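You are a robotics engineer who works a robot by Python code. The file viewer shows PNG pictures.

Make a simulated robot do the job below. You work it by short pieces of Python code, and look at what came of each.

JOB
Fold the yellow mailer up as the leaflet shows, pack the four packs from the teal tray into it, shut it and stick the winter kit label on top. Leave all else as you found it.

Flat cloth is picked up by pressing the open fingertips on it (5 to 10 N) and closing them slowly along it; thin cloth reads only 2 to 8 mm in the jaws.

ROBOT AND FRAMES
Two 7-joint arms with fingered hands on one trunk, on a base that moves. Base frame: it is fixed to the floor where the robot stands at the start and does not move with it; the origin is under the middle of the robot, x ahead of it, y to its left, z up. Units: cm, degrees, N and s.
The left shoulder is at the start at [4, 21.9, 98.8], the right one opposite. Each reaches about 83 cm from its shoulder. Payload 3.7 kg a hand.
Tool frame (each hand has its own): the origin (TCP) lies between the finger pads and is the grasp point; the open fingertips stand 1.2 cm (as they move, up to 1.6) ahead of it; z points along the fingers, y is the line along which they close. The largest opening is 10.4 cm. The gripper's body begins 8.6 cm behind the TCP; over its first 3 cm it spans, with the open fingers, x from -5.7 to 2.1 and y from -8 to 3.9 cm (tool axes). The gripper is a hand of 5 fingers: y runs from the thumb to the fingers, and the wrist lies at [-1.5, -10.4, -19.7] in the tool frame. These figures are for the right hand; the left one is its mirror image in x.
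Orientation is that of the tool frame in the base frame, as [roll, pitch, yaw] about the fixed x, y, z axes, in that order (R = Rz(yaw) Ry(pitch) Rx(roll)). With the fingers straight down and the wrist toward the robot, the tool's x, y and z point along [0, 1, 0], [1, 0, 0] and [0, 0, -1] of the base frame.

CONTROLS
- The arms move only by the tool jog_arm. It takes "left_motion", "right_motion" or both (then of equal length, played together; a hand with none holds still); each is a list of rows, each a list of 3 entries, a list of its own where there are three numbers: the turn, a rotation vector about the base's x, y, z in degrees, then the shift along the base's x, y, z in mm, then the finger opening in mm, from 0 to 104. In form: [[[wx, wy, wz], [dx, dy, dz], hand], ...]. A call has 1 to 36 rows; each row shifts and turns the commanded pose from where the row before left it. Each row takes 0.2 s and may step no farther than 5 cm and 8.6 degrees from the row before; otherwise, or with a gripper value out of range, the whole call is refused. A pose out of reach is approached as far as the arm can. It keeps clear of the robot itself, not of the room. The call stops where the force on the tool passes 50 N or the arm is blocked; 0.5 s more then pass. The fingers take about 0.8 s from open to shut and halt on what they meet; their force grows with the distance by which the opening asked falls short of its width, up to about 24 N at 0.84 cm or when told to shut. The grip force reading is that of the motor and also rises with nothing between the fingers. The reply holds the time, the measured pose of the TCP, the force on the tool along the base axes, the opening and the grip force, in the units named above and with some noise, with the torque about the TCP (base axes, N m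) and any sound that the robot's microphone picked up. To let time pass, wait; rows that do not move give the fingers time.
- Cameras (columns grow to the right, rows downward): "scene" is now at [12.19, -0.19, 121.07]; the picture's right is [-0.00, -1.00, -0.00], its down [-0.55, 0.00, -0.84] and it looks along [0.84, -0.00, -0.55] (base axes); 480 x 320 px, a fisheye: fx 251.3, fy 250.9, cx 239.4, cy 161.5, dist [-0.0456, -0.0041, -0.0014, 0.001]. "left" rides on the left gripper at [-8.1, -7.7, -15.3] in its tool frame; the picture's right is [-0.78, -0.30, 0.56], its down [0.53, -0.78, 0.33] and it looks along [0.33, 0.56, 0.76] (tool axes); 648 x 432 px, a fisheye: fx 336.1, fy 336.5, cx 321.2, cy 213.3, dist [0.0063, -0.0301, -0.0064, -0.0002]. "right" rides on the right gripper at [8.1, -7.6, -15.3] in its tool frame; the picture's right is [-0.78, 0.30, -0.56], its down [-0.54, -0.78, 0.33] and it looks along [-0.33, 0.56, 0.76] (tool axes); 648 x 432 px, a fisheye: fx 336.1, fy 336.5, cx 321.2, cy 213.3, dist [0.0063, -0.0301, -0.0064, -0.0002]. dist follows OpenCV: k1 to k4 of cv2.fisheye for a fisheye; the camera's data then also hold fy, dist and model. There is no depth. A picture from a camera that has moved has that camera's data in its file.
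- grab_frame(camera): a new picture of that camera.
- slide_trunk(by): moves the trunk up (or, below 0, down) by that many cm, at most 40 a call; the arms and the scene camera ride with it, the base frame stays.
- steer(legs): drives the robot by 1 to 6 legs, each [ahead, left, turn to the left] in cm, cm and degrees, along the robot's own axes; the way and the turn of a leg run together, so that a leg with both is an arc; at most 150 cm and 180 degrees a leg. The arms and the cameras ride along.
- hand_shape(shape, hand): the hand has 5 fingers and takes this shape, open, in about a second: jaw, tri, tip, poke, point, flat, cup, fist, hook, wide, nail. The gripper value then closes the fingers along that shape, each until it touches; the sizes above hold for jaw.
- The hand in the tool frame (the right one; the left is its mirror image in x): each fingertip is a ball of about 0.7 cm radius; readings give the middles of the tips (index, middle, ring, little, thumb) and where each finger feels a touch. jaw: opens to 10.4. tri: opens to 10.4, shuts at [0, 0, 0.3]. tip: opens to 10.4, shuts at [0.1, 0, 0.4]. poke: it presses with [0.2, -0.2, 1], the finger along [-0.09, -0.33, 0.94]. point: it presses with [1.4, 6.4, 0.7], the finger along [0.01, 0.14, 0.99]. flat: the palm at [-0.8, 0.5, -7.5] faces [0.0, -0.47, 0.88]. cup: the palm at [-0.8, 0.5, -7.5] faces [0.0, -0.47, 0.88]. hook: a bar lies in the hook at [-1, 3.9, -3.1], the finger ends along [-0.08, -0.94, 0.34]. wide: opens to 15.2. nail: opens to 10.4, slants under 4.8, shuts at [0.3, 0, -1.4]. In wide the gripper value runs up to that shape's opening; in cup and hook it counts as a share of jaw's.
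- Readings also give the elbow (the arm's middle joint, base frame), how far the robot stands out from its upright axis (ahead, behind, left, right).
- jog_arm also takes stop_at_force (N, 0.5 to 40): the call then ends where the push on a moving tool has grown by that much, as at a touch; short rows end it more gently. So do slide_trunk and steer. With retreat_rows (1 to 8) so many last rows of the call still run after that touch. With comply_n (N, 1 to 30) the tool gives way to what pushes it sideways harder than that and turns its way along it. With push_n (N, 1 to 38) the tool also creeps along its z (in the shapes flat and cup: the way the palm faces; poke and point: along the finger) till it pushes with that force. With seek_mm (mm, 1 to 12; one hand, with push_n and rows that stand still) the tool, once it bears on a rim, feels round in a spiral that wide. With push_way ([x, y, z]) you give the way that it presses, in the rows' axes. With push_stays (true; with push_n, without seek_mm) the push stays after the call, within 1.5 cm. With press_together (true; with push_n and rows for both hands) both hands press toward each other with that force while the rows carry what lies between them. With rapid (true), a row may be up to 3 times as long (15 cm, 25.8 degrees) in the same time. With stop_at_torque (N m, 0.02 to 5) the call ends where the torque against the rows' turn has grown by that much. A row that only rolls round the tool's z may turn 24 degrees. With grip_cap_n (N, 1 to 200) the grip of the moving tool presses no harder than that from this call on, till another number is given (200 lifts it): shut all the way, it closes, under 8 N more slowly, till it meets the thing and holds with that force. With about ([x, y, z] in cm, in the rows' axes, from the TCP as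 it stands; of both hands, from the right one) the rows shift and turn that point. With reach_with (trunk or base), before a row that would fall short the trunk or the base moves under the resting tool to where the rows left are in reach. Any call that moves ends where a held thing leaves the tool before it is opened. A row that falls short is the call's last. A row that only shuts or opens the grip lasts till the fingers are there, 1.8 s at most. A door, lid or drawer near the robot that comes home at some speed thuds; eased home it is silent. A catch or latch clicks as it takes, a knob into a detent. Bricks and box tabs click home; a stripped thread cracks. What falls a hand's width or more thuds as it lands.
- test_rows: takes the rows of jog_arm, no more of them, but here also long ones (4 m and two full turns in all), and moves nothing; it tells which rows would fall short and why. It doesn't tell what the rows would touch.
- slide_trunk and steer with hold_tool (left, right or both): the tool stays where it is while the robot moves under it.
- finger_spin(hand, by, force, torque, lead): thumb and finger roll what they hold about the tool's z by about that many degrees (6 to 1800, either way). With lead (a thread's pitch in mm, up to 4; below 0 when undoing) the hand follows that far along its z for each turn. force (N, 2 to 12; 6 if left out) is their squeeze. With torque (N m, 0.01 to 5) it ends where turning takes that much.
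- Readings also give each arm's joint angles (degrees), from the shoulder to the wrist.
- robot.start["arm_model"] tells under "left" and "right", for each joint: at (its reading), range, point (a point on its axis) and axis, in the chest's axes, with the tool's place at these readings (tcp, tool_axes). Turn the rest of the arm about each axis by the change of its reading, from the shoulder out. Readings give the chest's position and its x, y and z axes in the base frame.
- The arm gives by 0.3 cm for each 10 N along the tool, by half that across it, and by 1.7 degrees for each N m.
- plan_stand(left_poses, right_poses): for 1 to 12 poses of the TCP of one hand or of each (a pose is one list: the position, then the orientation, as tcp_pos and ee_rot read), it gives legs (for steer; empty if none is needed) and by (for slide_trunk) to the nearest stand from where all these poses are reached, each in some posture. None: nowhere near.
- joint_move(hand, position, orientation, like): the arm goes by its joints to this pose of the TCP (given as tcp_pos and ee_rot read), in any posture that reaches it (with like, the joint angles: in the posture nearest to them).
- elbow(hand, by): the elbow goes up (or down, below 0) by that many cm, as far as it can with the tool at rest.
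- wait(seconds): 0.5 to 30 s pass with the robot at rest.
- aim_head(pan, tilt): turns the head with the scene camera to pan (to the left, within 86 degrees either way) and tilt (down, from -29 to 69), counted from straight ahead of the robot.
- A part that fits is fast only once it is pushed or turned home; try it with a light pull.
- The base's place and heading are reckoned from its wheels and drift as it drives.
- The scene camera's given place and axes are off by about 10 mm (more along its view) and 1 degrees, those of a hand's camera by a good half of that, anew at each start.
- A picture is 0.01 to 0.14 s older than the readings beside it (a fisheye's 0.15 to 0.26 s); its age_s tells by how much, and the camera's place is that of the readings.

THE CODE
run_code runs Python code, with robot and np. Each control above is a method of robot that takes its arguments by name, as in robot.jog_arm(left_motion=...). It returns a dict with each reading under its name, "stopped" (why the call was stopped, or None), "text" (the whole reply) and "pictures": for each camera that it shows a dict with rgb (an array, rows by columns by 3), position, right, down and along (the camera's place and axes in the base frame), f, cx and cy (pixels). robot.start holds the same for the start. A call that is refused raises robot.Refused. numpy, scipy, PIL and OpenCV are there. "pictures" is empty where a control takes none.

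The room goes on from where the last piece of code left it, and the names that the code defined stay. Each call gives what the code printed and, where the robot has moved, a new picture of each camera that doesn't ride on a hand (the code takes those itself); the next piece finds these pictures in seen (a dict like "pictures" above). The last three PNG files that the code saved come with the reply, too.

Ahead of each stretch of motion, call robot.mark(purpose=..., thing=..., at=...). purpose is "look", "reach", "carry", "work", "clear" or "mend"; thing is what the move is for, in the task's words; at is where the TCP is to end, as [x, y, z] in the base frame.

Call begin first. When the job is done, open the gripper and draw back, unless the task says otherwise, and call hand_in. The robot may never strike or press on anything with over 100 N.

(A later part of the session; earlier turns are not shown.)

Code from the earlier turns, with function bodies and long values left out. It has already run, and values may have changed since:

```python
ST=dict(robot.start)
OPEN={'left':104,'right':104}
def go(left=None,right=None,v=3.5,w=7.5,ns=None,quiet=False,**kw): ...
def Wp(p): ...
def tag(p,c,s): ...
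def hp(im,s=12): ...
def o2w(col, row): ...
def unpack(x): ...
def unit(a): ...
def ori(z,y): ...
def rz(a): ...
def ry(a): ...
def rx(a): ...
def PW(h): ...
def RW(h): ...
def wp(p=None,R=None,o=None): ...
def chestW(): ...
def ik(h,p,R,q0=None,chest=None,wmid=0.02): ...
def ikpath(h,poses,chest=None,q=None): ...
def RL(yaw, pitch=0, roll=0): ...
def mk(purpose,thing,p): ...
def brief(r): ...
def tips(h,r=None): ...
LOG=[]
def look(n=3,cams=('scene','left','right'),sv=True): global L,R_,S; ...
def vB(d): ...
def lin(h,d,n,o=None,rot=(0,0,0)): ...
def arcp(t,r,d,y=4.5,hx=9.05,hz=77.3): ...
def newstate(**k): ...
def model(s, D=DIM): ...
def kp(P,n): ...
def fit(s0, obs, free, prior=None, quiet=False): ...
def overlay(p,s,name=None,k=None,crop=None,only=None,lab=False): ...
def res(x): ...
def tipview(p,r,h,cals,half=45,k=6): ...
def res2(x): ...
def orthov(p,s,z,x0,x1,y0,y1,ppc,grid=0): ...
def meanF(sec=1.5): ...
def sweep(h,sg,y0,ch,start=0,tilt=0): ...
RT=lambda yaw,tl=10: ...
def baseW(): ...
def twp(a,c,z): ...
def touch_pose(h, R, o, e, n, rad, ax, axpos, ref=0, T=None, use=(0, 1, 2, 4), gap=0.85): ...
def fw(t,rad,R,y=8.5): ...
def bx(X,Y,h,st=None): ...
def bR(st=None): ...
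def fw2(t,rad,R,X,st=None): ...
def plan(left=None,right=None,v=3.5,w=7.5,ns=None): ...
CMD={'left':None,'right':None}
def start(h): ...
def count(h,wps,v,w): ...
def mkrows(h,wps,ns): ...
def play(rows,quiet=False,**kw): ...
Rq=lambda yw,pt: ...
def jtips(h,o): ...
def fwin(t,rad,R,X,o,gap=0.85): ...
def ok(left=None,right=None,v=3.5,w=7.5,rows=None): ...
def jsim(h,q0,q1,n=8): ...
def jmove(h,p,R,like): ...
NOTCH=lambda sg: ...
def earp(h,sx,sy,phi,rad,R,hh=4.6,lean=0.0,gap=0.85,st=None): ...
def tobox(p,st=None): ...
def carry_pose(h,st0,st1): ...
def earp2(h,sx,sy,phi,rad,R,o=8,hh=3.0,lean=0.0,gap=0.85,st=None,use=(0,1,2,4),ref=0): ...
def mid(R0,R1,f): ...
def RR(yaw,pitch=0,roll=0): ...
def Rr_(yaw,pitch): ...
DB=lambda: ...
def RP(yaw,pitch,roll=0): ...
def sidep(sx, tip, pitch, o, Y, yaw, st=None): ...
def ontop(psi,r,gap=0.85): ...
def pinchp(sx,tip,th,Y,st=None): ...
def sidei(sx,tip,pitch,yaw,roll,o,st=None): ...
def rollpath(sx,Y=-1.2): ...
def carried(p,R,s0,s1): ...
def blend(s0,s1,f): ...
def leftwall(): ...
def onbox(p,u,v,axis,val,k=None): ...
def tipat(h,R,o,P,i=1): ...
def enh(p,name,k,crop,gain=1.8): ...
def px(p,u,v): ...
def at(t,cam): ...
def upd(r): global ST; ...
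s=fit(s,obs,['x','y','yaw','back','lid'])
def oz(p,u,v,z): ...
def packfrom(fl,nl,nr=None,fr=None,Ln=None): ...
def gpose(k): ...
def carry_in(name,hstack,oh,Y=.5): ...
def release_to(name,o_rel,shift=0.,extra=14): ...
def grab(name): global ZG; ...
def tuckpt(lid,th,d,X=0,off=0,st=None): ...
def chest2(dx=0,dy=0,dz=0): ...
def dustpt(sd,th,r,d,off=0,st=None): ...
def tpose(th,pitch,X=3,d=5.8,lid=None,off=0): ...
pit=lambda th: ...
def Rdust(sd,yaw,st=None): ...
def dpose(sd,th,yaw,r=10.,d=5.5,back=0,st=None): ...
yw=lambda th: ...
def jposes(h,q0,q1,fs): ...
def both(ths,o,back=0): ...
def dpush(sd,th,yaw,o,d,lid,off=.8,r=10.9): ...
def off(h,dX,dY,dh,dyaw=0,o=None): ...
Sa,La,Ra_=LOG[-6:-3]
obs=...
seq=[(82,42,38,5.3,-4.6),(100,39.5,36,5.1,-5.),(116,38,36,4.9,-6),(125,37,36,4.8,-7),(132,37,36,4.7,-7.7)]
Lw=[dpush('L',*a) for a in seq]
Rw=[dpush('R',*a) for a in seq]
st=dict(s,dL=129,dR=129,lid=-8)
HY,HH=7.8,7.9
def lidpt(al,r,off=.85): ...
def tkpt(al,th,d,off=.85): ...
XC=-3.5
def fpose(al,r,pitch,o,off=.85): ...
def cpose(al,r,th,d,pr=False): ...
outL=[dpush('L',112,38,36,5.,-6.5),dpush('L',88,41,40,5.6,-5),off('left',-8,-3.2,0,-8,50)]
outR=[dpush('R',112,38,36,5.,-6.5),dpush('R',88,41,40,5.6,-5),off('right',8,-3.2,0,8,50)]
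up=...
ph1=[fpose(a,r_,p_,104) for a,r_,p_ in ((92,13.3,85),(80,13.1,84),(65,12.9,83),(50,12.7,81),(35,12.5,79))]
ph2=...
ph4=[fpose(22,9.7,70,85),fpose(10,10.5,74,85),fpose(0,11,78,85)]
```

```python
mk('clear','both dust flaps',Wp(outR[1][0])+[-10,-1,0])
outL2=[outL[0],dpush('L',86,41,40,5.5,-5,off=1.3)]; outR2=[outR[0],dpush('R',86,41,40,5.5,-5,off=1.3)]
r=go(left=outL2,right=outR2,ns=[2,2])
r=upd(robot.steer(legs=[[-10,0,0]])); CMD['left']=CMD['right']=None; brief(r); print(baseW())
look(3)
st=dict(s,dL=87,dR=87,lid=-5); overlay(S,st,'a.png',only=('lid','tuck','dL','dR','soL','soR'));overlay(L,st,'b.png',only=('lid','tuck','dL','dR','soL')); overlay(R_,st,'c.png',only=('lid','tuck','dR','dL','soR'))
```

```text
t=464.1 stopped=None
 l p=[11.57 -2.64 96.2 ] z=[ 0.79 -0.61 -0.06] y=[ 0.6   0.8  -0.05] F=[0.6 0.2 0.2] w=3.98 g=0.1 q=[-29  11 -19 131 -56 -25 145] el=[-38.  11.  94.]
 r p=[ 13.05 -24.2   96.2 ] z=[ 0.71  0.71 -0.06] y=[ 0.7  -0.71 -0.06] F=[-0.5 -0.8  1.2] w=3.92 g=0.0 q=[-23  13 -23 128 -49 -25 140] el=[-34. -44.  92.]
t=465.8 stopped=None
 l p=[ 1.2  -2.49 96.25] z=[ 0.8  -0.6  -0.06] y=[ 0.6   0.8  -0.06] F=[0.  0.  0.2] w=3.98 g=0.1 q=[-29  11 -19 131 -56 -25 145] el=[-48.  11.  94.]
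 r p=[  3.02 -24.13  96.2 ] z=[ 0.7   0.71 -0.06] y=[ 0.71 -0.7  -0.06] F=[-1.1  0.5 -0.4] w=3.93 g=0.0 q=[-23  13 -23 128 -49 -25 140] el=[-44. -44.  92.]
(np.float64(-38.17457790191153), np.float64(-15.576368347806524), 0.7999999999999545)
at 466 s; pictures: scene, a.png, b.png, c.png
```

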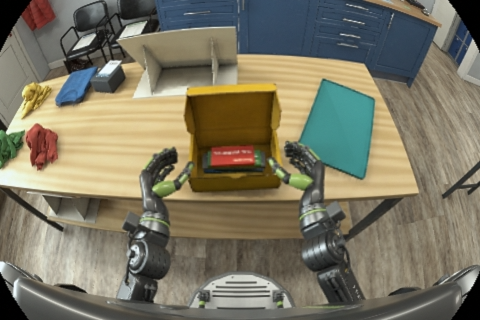

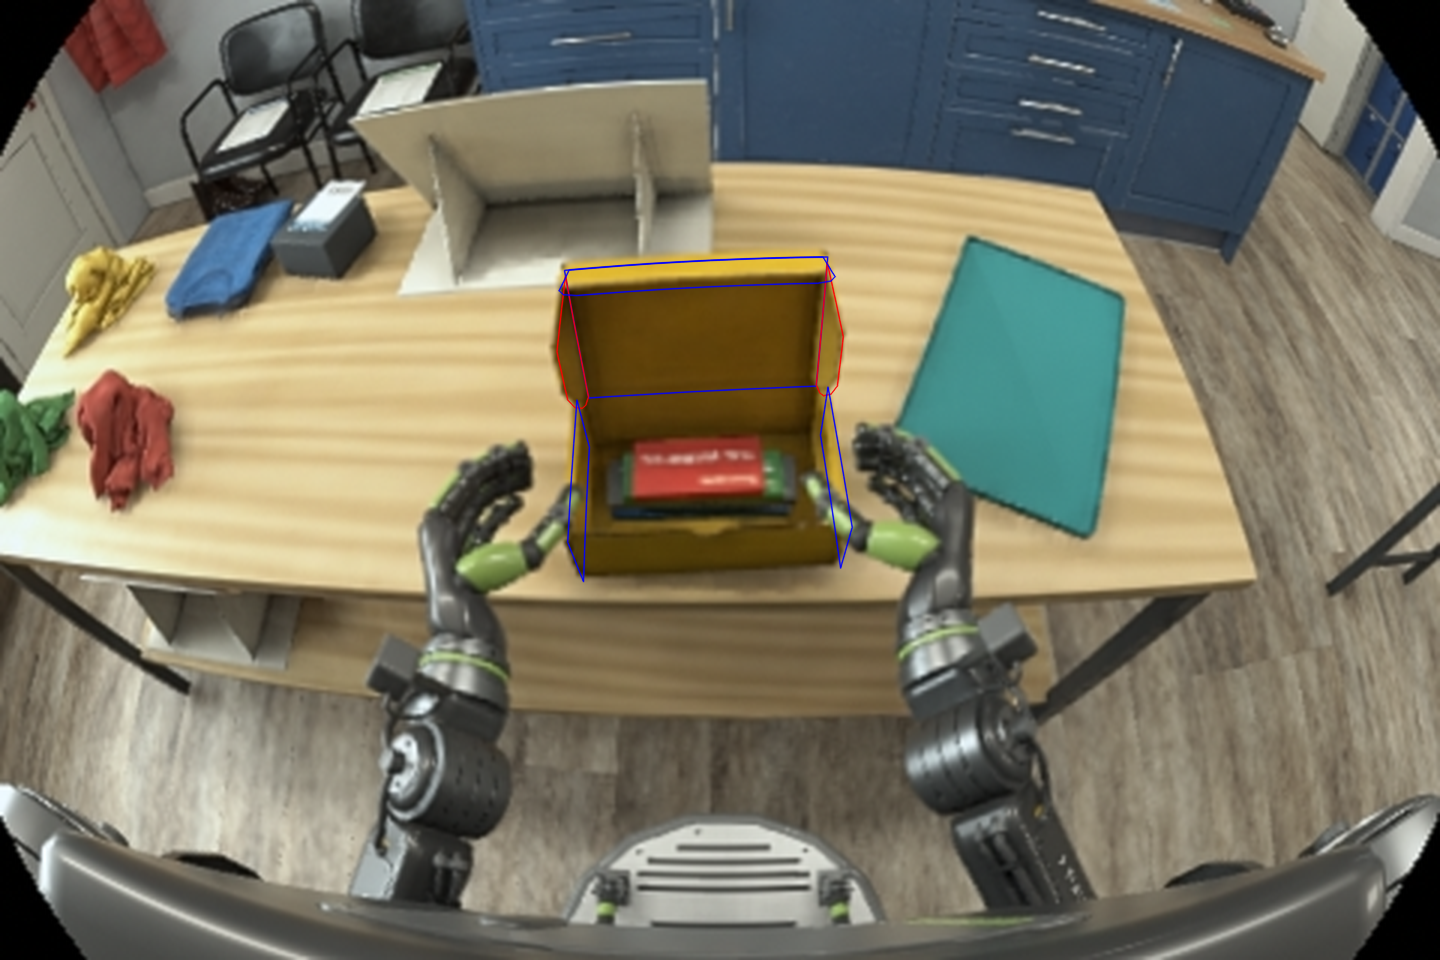

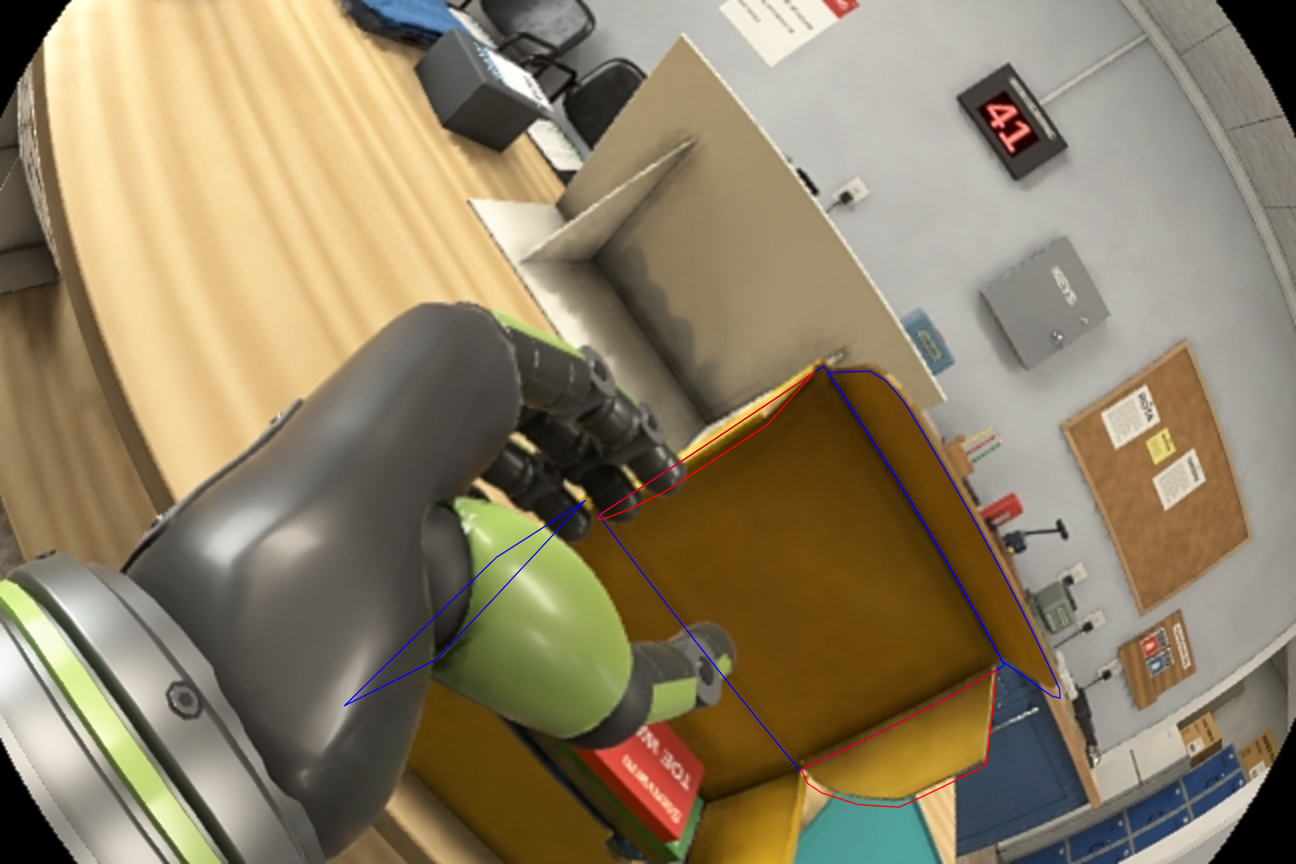

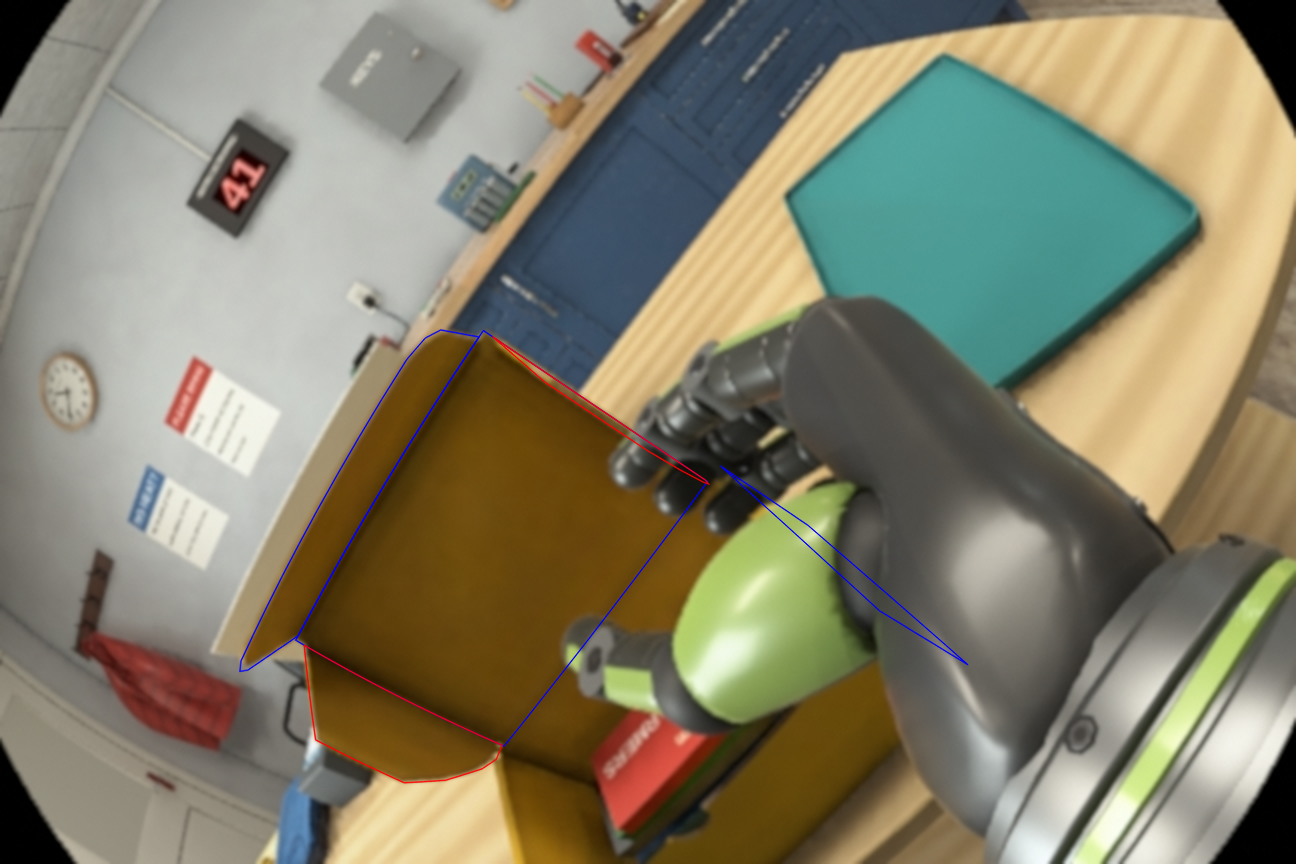

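```python
obs=[(S,('soL',0),583,575),(S,('soR',0),840,563),(S,('lid',1),563,264),(S,('lid',2),827,252),(S,('dL',5),552,347),(S,('dR',5),842,333),(S,NOTCH(-1),698,530),(S,NOTCH(1),733,529),
(L,('lid',1),821,362),(L,('lid',2),1002,662),(L,('dL',5),766,415),(L,('dR',5),986,758),(L,('dR',4),900,799),(L,('back',2),806,772),(L,('floor',2),704,800),
(R_,('lid',2),485,334),(R_,('lid',1),297,638),(R_,('dL',5),316,739),(R_,('dL',4),405,779),(R_,('dR',5),547,382),(R_,('back',1),497,747)]
s2=fit(dict(s,dL=87,dR=87),obs,['x','y','yaw','lid','dL','dR']); s.update(s2)
up=[wp(bx(10,-4.5,26),bR()*RP(26,35,55),75),wp(bx(2.5,1.5,30),bR()*RP(8,68,15),100),fpose(96.5,19.5,83,104,1.7),fpose(96.5,13.3,85,104,1.6)]
ph1=[fpose(a,r_,p_,104) for a,r_,p_ in ((92,13.3,85),(80,13.1,84),(65,12.9,83),(50,12.7,81),(35,12.5,79))]
ph2=[cpose(*a) for a in ((35,12.4,73,5.1),(34,11.4,85,4.8),(32.5,10.4,97,4.6),(31,9.6,107,4.4),(24,9.5,106,4.4))]
ph4=[fpose(22,9.7,70,85),fpose(10,10.5,74,85),fpose(0,11,78,85)]
print(ok(right=up)); print(ok(right=up+ph1+ph2+ph4))
print(ok(left=[wp(bx(-19,3,12),bR()*RL(-70,5),104),wp(bx(-7.5,7.2,7),bR()*RL(-88,8),104)]))
```

```text
{'x': 11.3, 'y': -13.6, 'yaw': -85.9, 'lid': -4.5, 'dL': 84.7, 'dR': 86.8}
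res [0.5 0.4 1.1 0.5 0.6 0.2 0.3 4.5 0.8 0.9 1.  0.7 0.8 0.4 4.4 1.9 0.7 0.7
 0.9 1.  1. ]
True
True
True
at 466 s; pictures: scene
```

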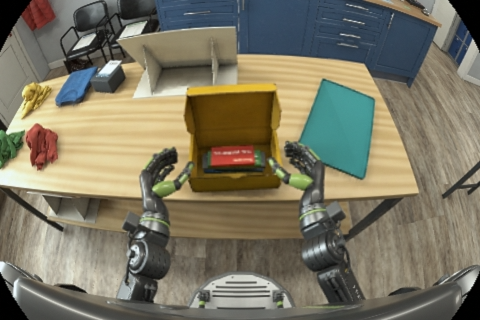

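```python
mk('reach','back wall of the mailer, as a backstop',bx(-7.5,7.2,7))
r=upd(robot.hand_shape(shape='hook',hand='left')); CMD['left']=None; brief(r)
print(np.array(r['left_fingertips']).round(2), r['left_gripper_width'], OPEN)
look(3,cams=('scene','left'))
```

```text
t=467.4 stopped=None
 l p=[ 1.46 -2.6  96.15] z=[ 0.8  -0.6  -0.06] y=[ 0.6   0.8  -0.05] F=[-0.6 -0.1 -0.9] w=3.96 g=0.1 q=[-29  11 -19 131 -56 -25 145] el=[-48.  11.  94.]
 r p=[  3.18 -24.06  96.12] z=[ 0.7   0.71 -0.06] y=[ 0.71 -0.7  -0.06] F=[ 0.4 -0.9  0.2] w=3.93 g=0.1 q=[-23  13 -23 128 -49 -25 140] el=[-44. -44.  92.]
[[-0.73  3.46 -1.64]
 [ 1.16  3.69 -0.99]
 [ 2.74  3.39 -1.26]
 [ 4.66  2.57 -2.82]
 [-4.92  4.89 -4.2 ]] 3.96 {'left': 40.0, 'right': 40.0}
at 467 s; pictures: scene, a.png, b.png
```

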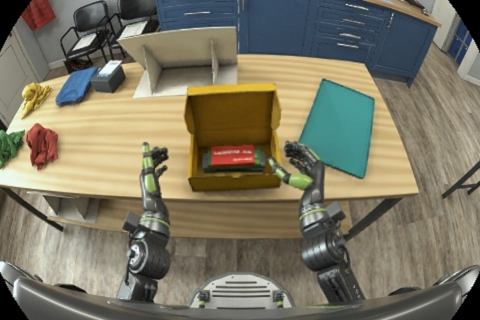

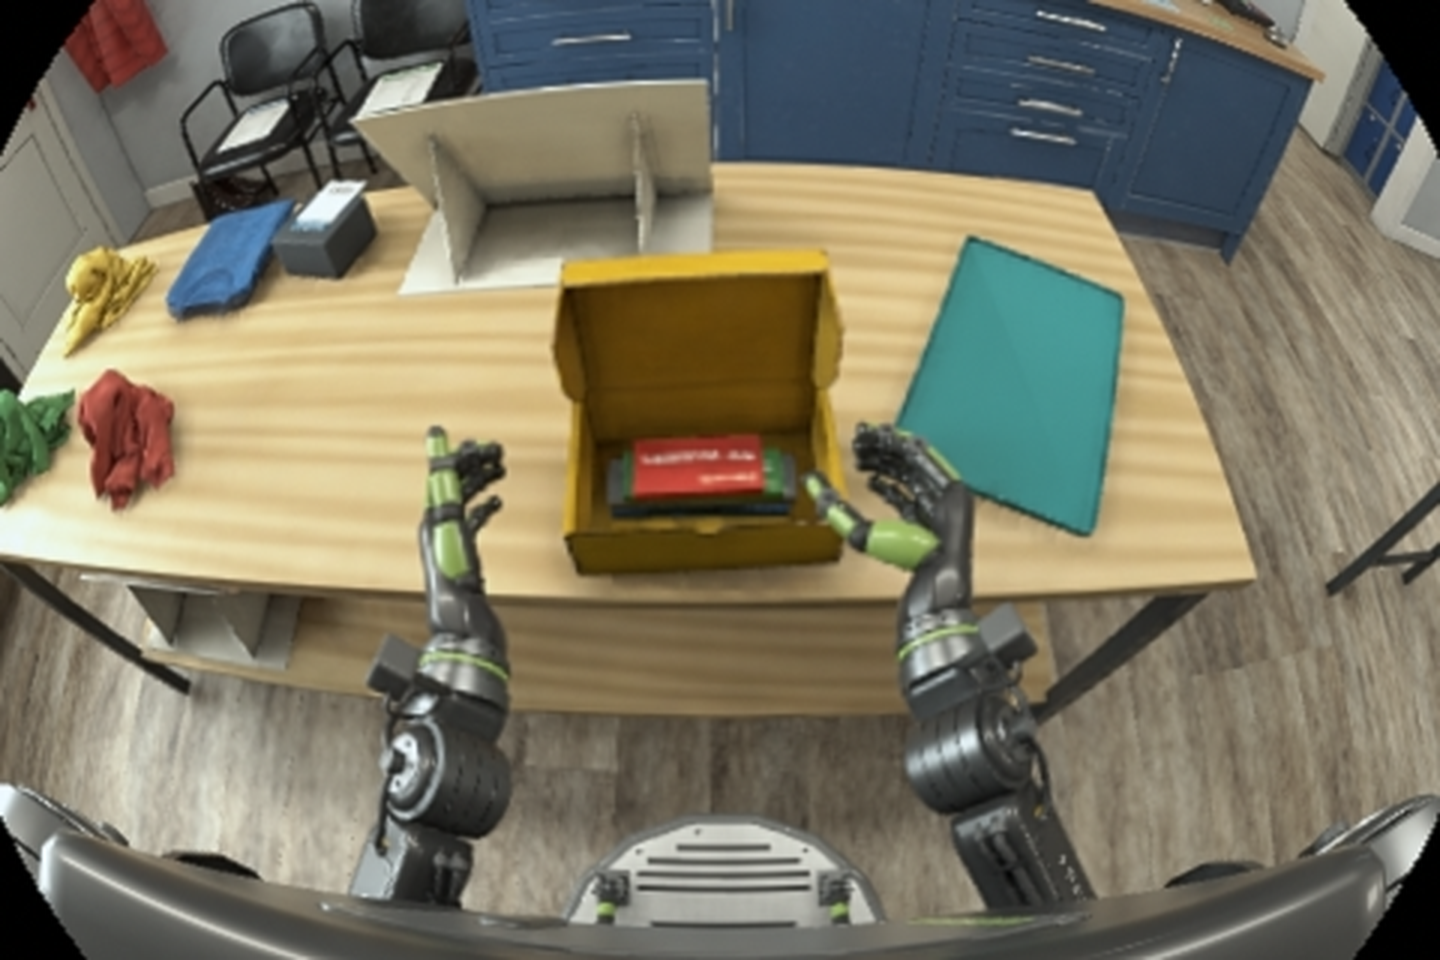

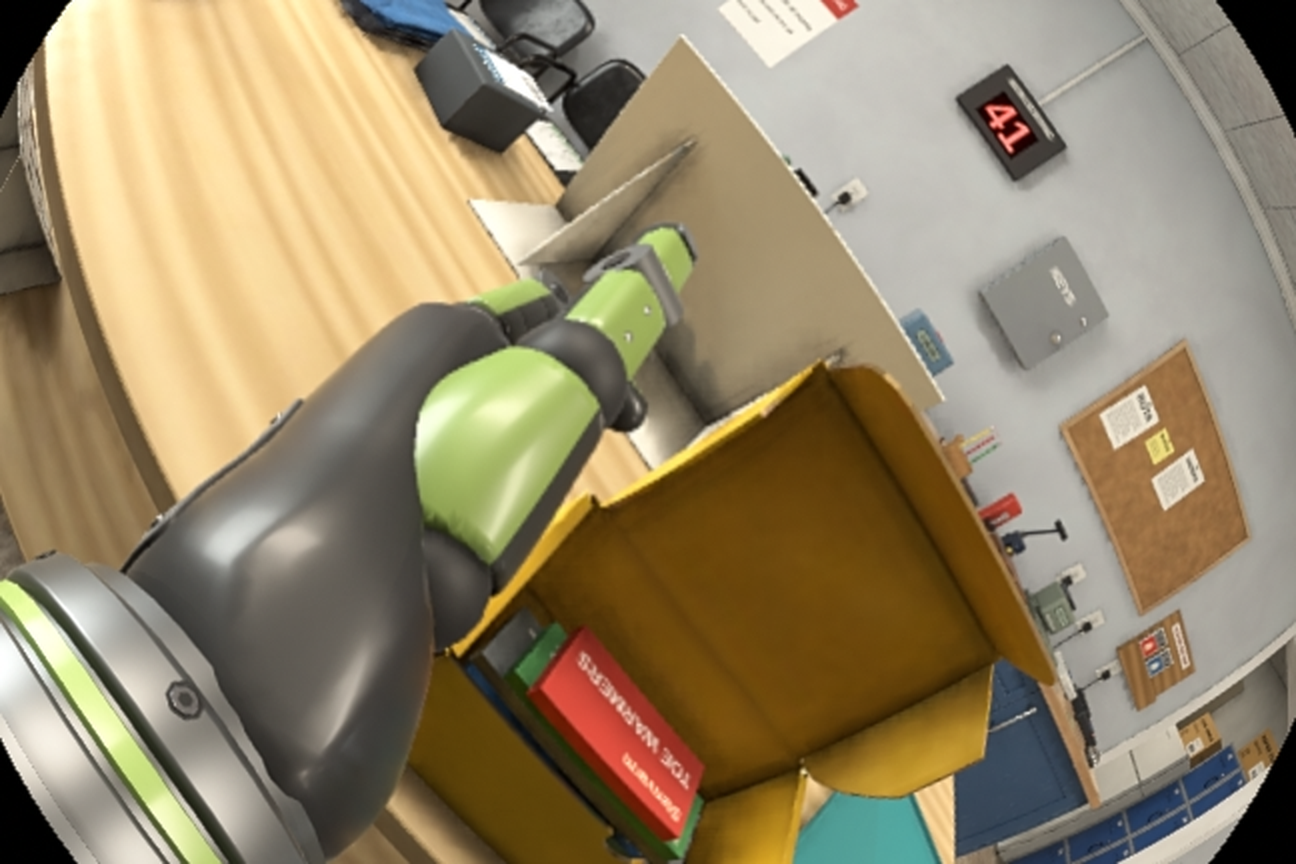

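```python
HK=np.array(ST['left_fingertips'])
RH=bR()*RL(-84,12,-8)
print((bR().inv()*RH).apply(HK-HK[0]).round(2))
RH=bR()*RL(-84,12,8)
print((bR().inv()*RH).apply(HK-HK[0]).round(2))
```

```text
[[ 0.    0.    0.  ]
 [-0.01 -0.24 -2.  ]
 [-0.58  0.28 -3.43]
 [-1.86  2.06 -4.85]
 [ 1.81  1.88  4.4 ]]
[[ 0.    0.    0.  ]
 [ 0.51 -0.2  -1.93]
 [ 0.38  0.39 -3.45]
 [-0.37  2.26 -5.1 ]
 [ 0.66  1.68  4.79]]
at 467 s; pictures: none, as the robot has not moved
```

```python
RH=bR()*RL(-84,12,11); RH0=bR()*RL(-68,12,8)
hk=lambda X,Y,h,R: bx(X,Y,h)-R.apply(HK[0])
pS=hk(-17.5,8,8.5,RH0); p0,R0=PW('left'),RW('left')
Lw=[wp(p0*.65+pS*.35+[0,2,0],mid(R0,RH0,.35),40),wp(p0*.3+pS*.7+[0,1.5,0],mid(R0,RH0,.7),40),wp(p0*.1+pS*.9+[0,.5,0],mid(R0,RH0,.9),40),wp(pS,RH0,40)]
assert ok(left=Lw,right=up)
mk('reach','top edge of the lid',Wp(up[-1][0]))
r=go(left=Lw,right=up,v=3.2)
look(3)
overlay(R_,s,'c.png',only=('lid','tuck','dR','dL','soL','front'));
```

```text
t=472.3 stopped=None
 l p=[15.59  1.8  84.15] z=[ 0.43 -0.88 -0.21] y=[0.9  0.41 0.13] F=[0.2 0.7 0.3] w=1.53 g=0.0 q=[  4  25 -16  82 -46  18 146] el=[-30.  19.  93.]
 r p=[15.97 -9.69 97.97] z=[ 0.09  0.   -1.  ] y=[0.99 0.06 0.09] F=[ 0.3  0.1 -0.3] w=9.73 g=0.0 q=[ 55   2 -56  92  13 -96  54] el=[ -7. -36. 104.]
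at 472 s; pictures: scene, a.png, b.png, c.png
```

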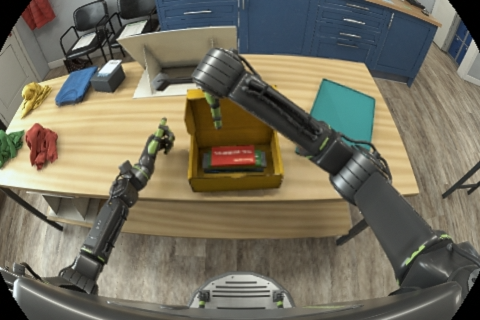

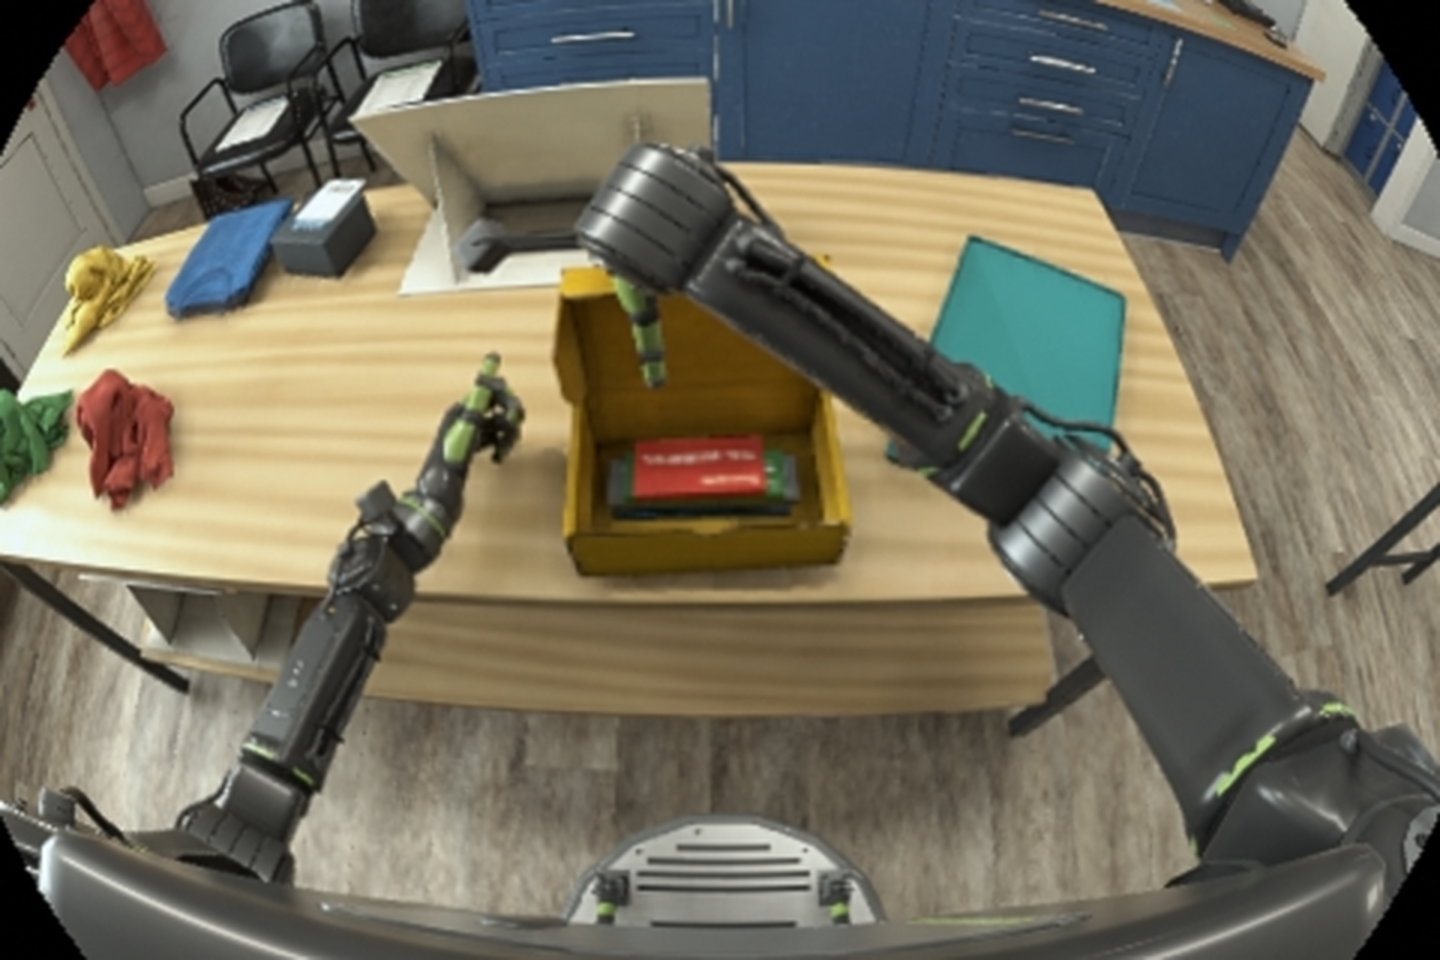

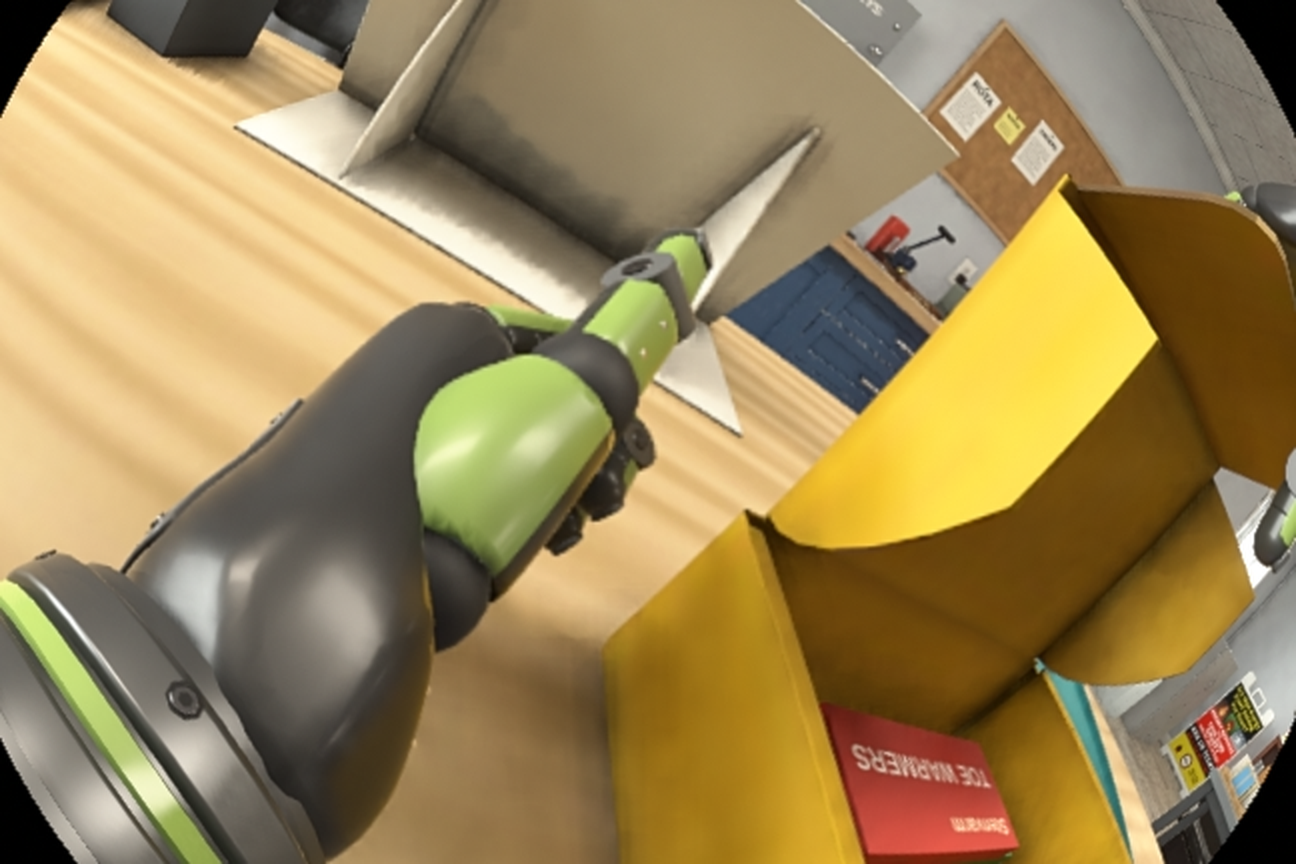

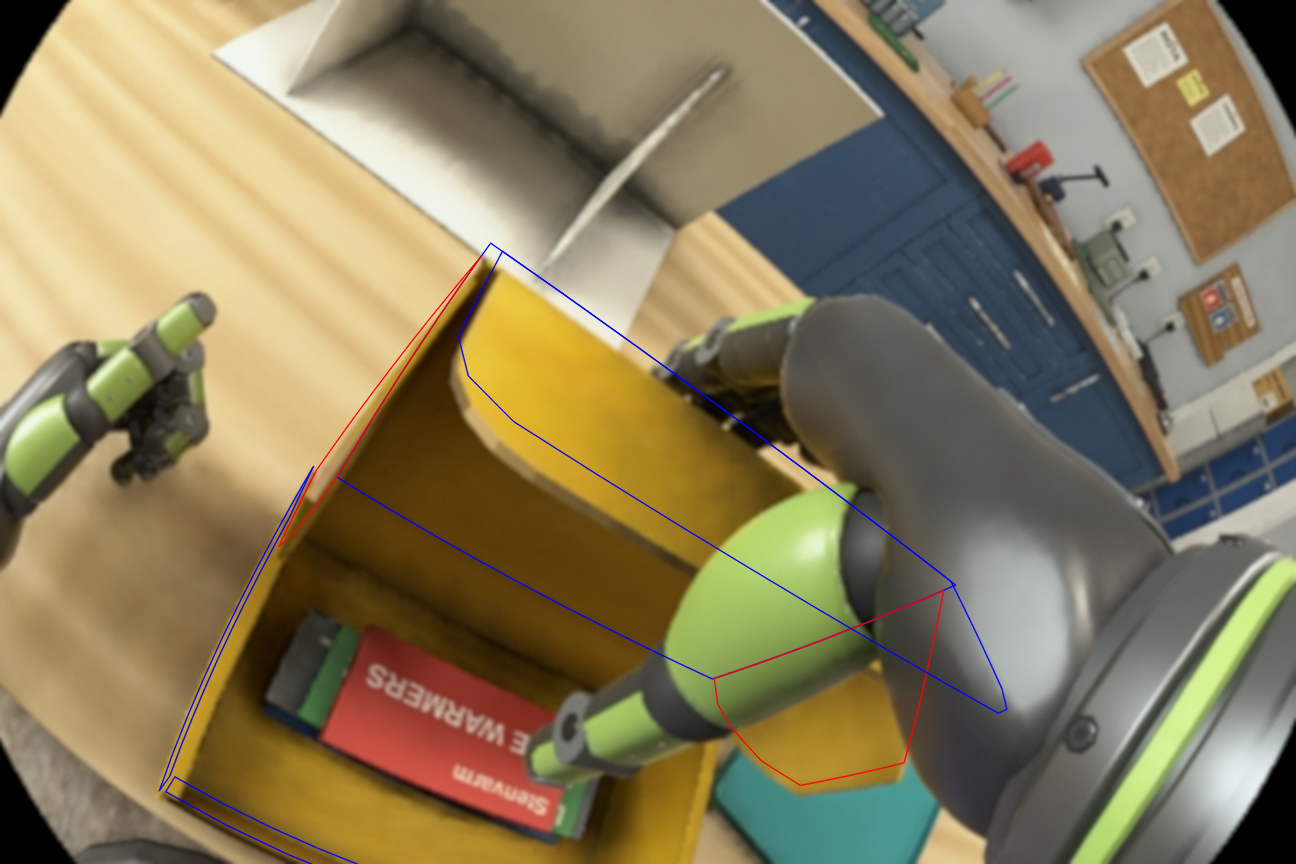

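```python
print(np.array(ST['right_fingertips']).round(2))
ph1=[fpose(a,r_,p_,104) for a,r_,p_ in ((90,13.3,85),(80,13.15,84),(70,13,83),(60,12.85,82),(50,12.7,81))]
mk('work','shut the lid',Wp(fpose(0,11,78,85)[0]))
rows=plan(right=ph1,ns=[2,2,2,2,2]); rows['left']=lin('left',[0,0,0],len(rows['right']),104)
r=play(rows,stop_at_force=8)
look(3)
st=dict(s,lid=41.7); overlay(S,st,'a.png',only=('lid','tuck','soL','soR'));overlay(L,st,'b.png',only=('lid','tuck','dL','dR','soL')); overlay(R_,st,'c.png',only=('lid','tuck','dL','soL','front'));
```

```text
[[ 0.57  5.97  0.14]
 [-1.04  5.79  0.37]
 [-2.88  5.99  0.01]
 [-4.27  5.66 -1.87]
 [-0.04 -5.98  0.22]]
t=477.3 stopped=None
 l p=[15.58  1.79 84.2 ] z=[ 0.43 -0.88 -0.21] y=[0.9  0.41 0.13] F=[-0.5  0.1 -0.2] w=3.97 g=0.0 q=[  4  25 -16  81 -46  18 146] el=[-30.  20.  93.]
 r p=[  5.35 -10.52  95.09] z=[ 0.16  0.01 -0.99] y=[0.98 0.07 0.16] F=[ 1.3 -0.2  1.6] w=10.37 g=0.0 q=[  45    7  -66  115    2 -105   64] el=[-11. -39. 100.]
 ! right_touch: [[0.65, 4.62, -0.82], [-1.06, 5.37, 0.65], -, -, -]
at 477 s; pictures: scene, a.png, b.png, c.png
```

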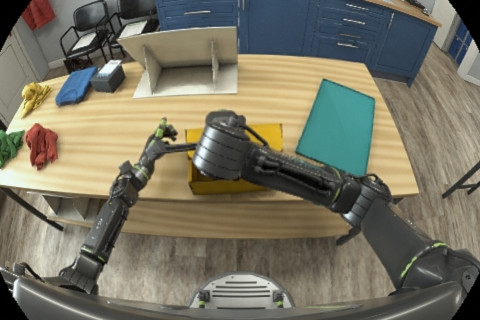

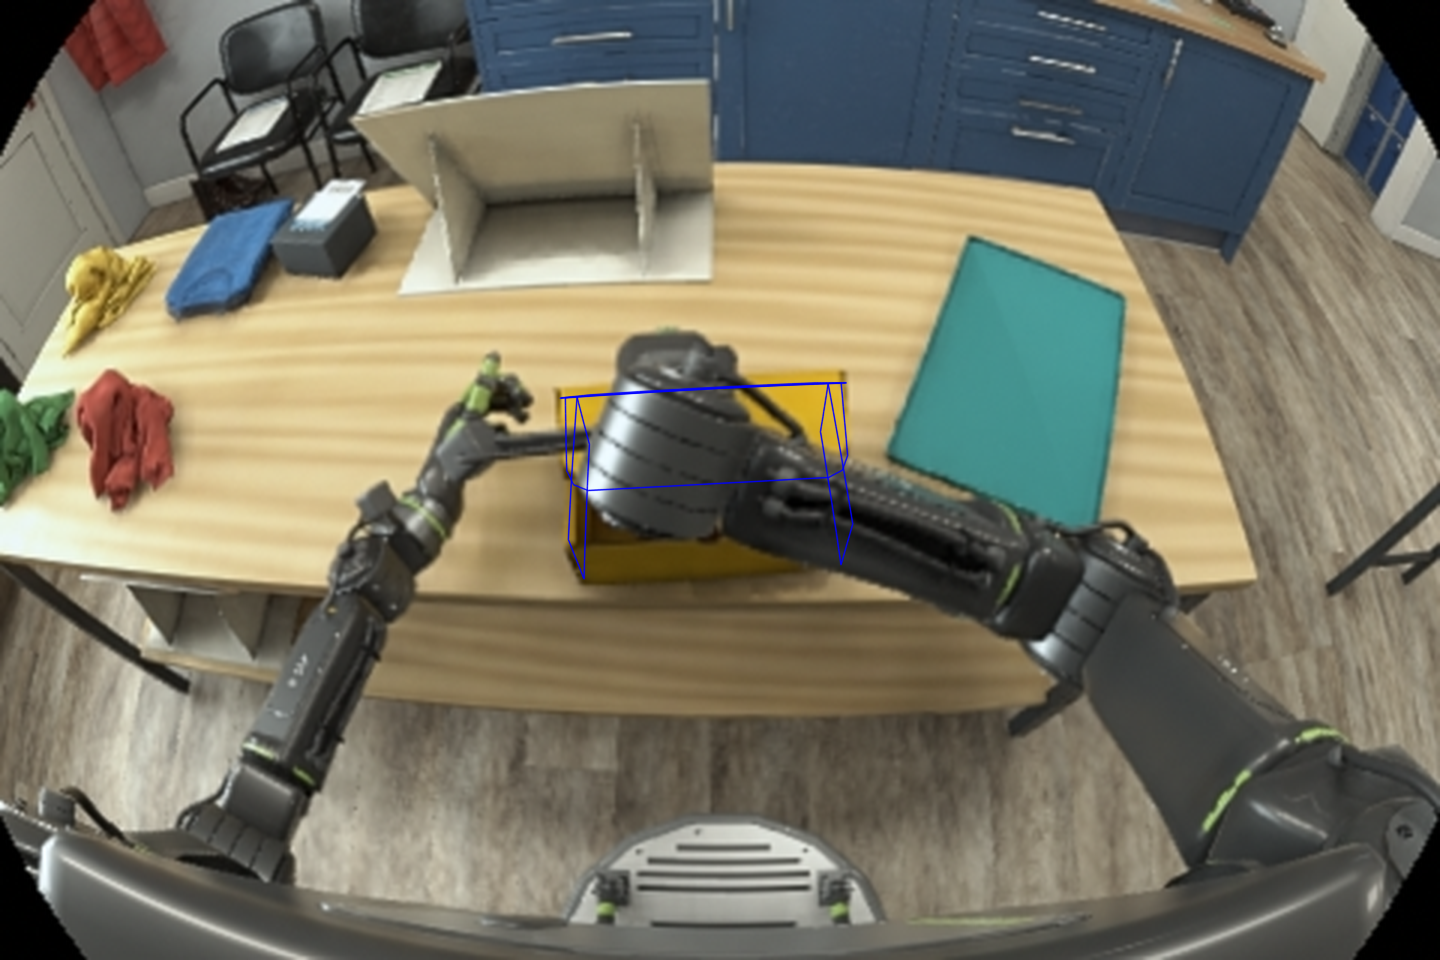

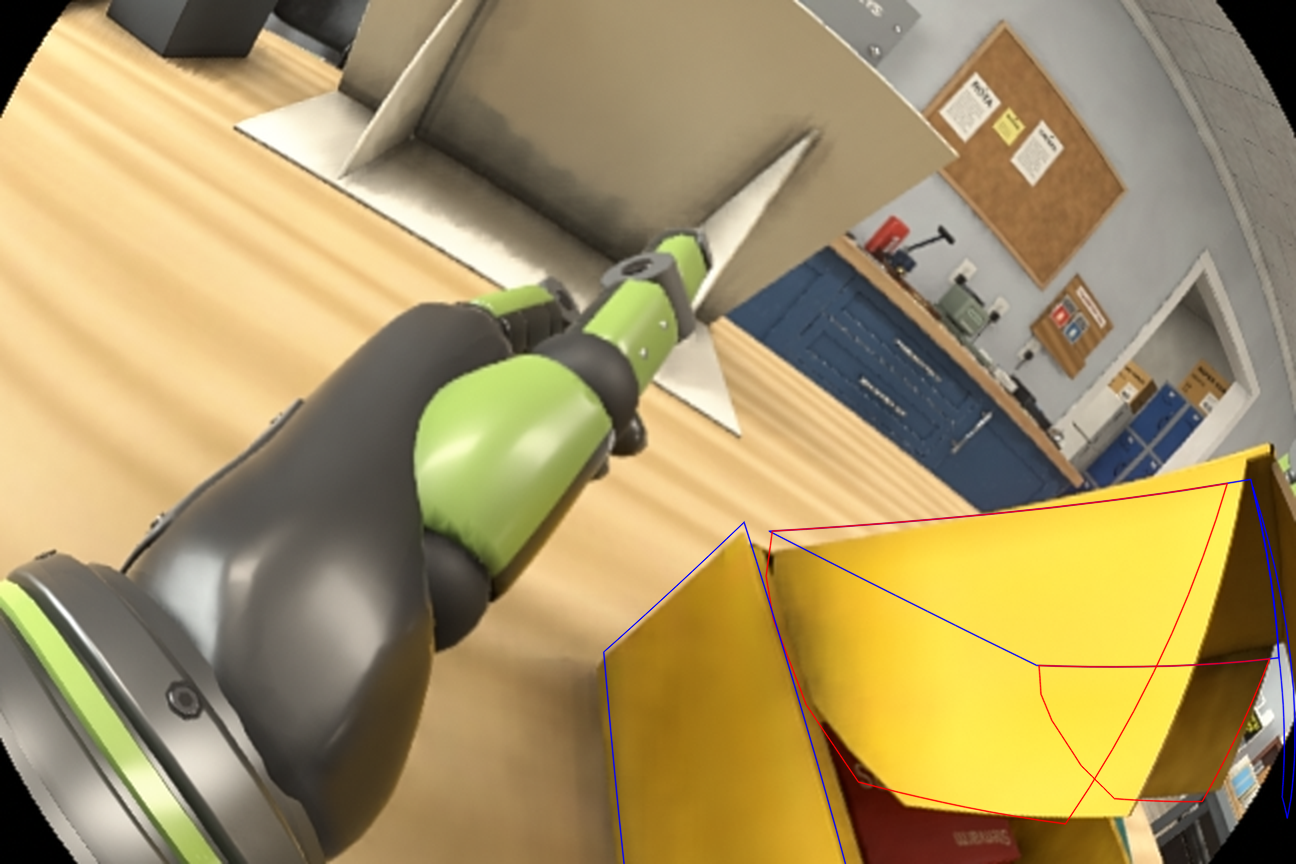

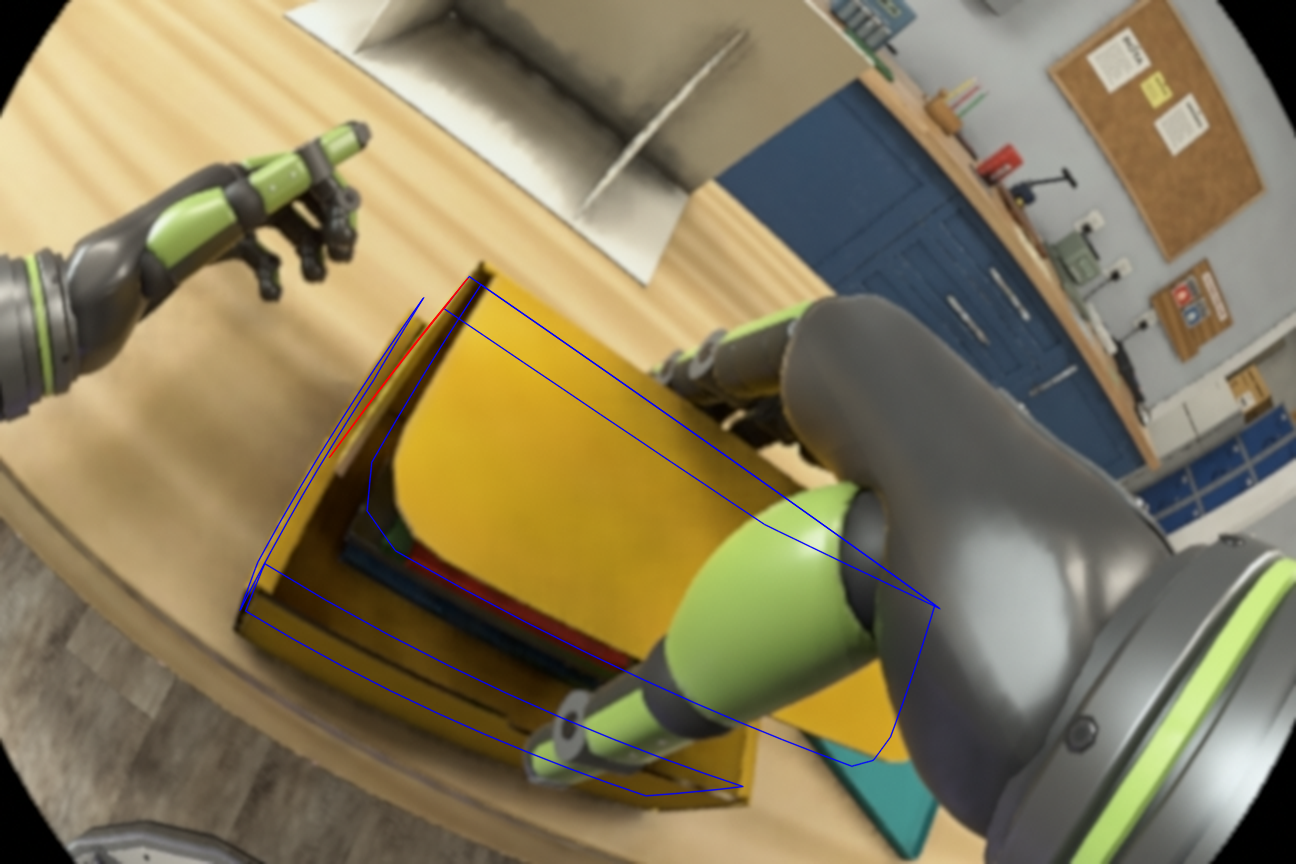

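```python
obs=[(L,('soL',2),753,543),(L,('soL',3),601,660),(L,('lid',1),1272,446),(L,('dL',4),905,805),(L,('dL',5),1129,814),(L,('dR',5),1222,793),
(R_,('soL',2),419,319),(R_,('soL',1),254,588),(R_,('soL',0),235,629),(R_,('lid',1),484,263),(R_,('dL',5),340,470),(R_,('soR',1),749,803),
(S,('soL',0),585,584),(S,('lid',1),557,391),(S,('lid',2),845,372),(S,('soL',1),566,548)]
s2=fit(dict(s,lid=36,x=10.4),obs,['x','y','yaw','lid','dL','dR','back'],prior={'back':1.5})
print(np.array([tobox(t,s2) for t in tips('right')]).round(2)); print(np.array([tobox(t,s2) for t in tips('left')]).round(2))
overlay(L,s2,'b.png',only=('lid','tuck','dL','dR','soL')); overlay(R_,s2,'c.png',only=('lid','tuck','dL','soL','front','soR'));
```

```text
{'x': 10.5, 'y': -13.8, 'yaw': -85.4, 'lid': 35.8, 'dL': 87.4, 'dR': 87.8, 'back': 89.2}
res [0.5 3.  1.1 0.5 0.3 0.4 3.1 1.  0.2 0.5 1.  0.6 1.2 0.9 1.2 1.3]
[[ -4.25   1.07  18.55]
 [ -2.52   1.17  18.46]
 [ -0.71   1.05  18.87]
 [  0.68   0.42  20.67]
 [ -3.64 -10.71  16.78]]
[[-17.51   8.77   8.6 ]
 [-17.44   9.48   6.74]
 [-18.22   8.78   5.13]
 [-19.75   7.48   3.41]
 [-19.26   9.07  13.41]]
at 477 s; pictures: b.png, c.png
```

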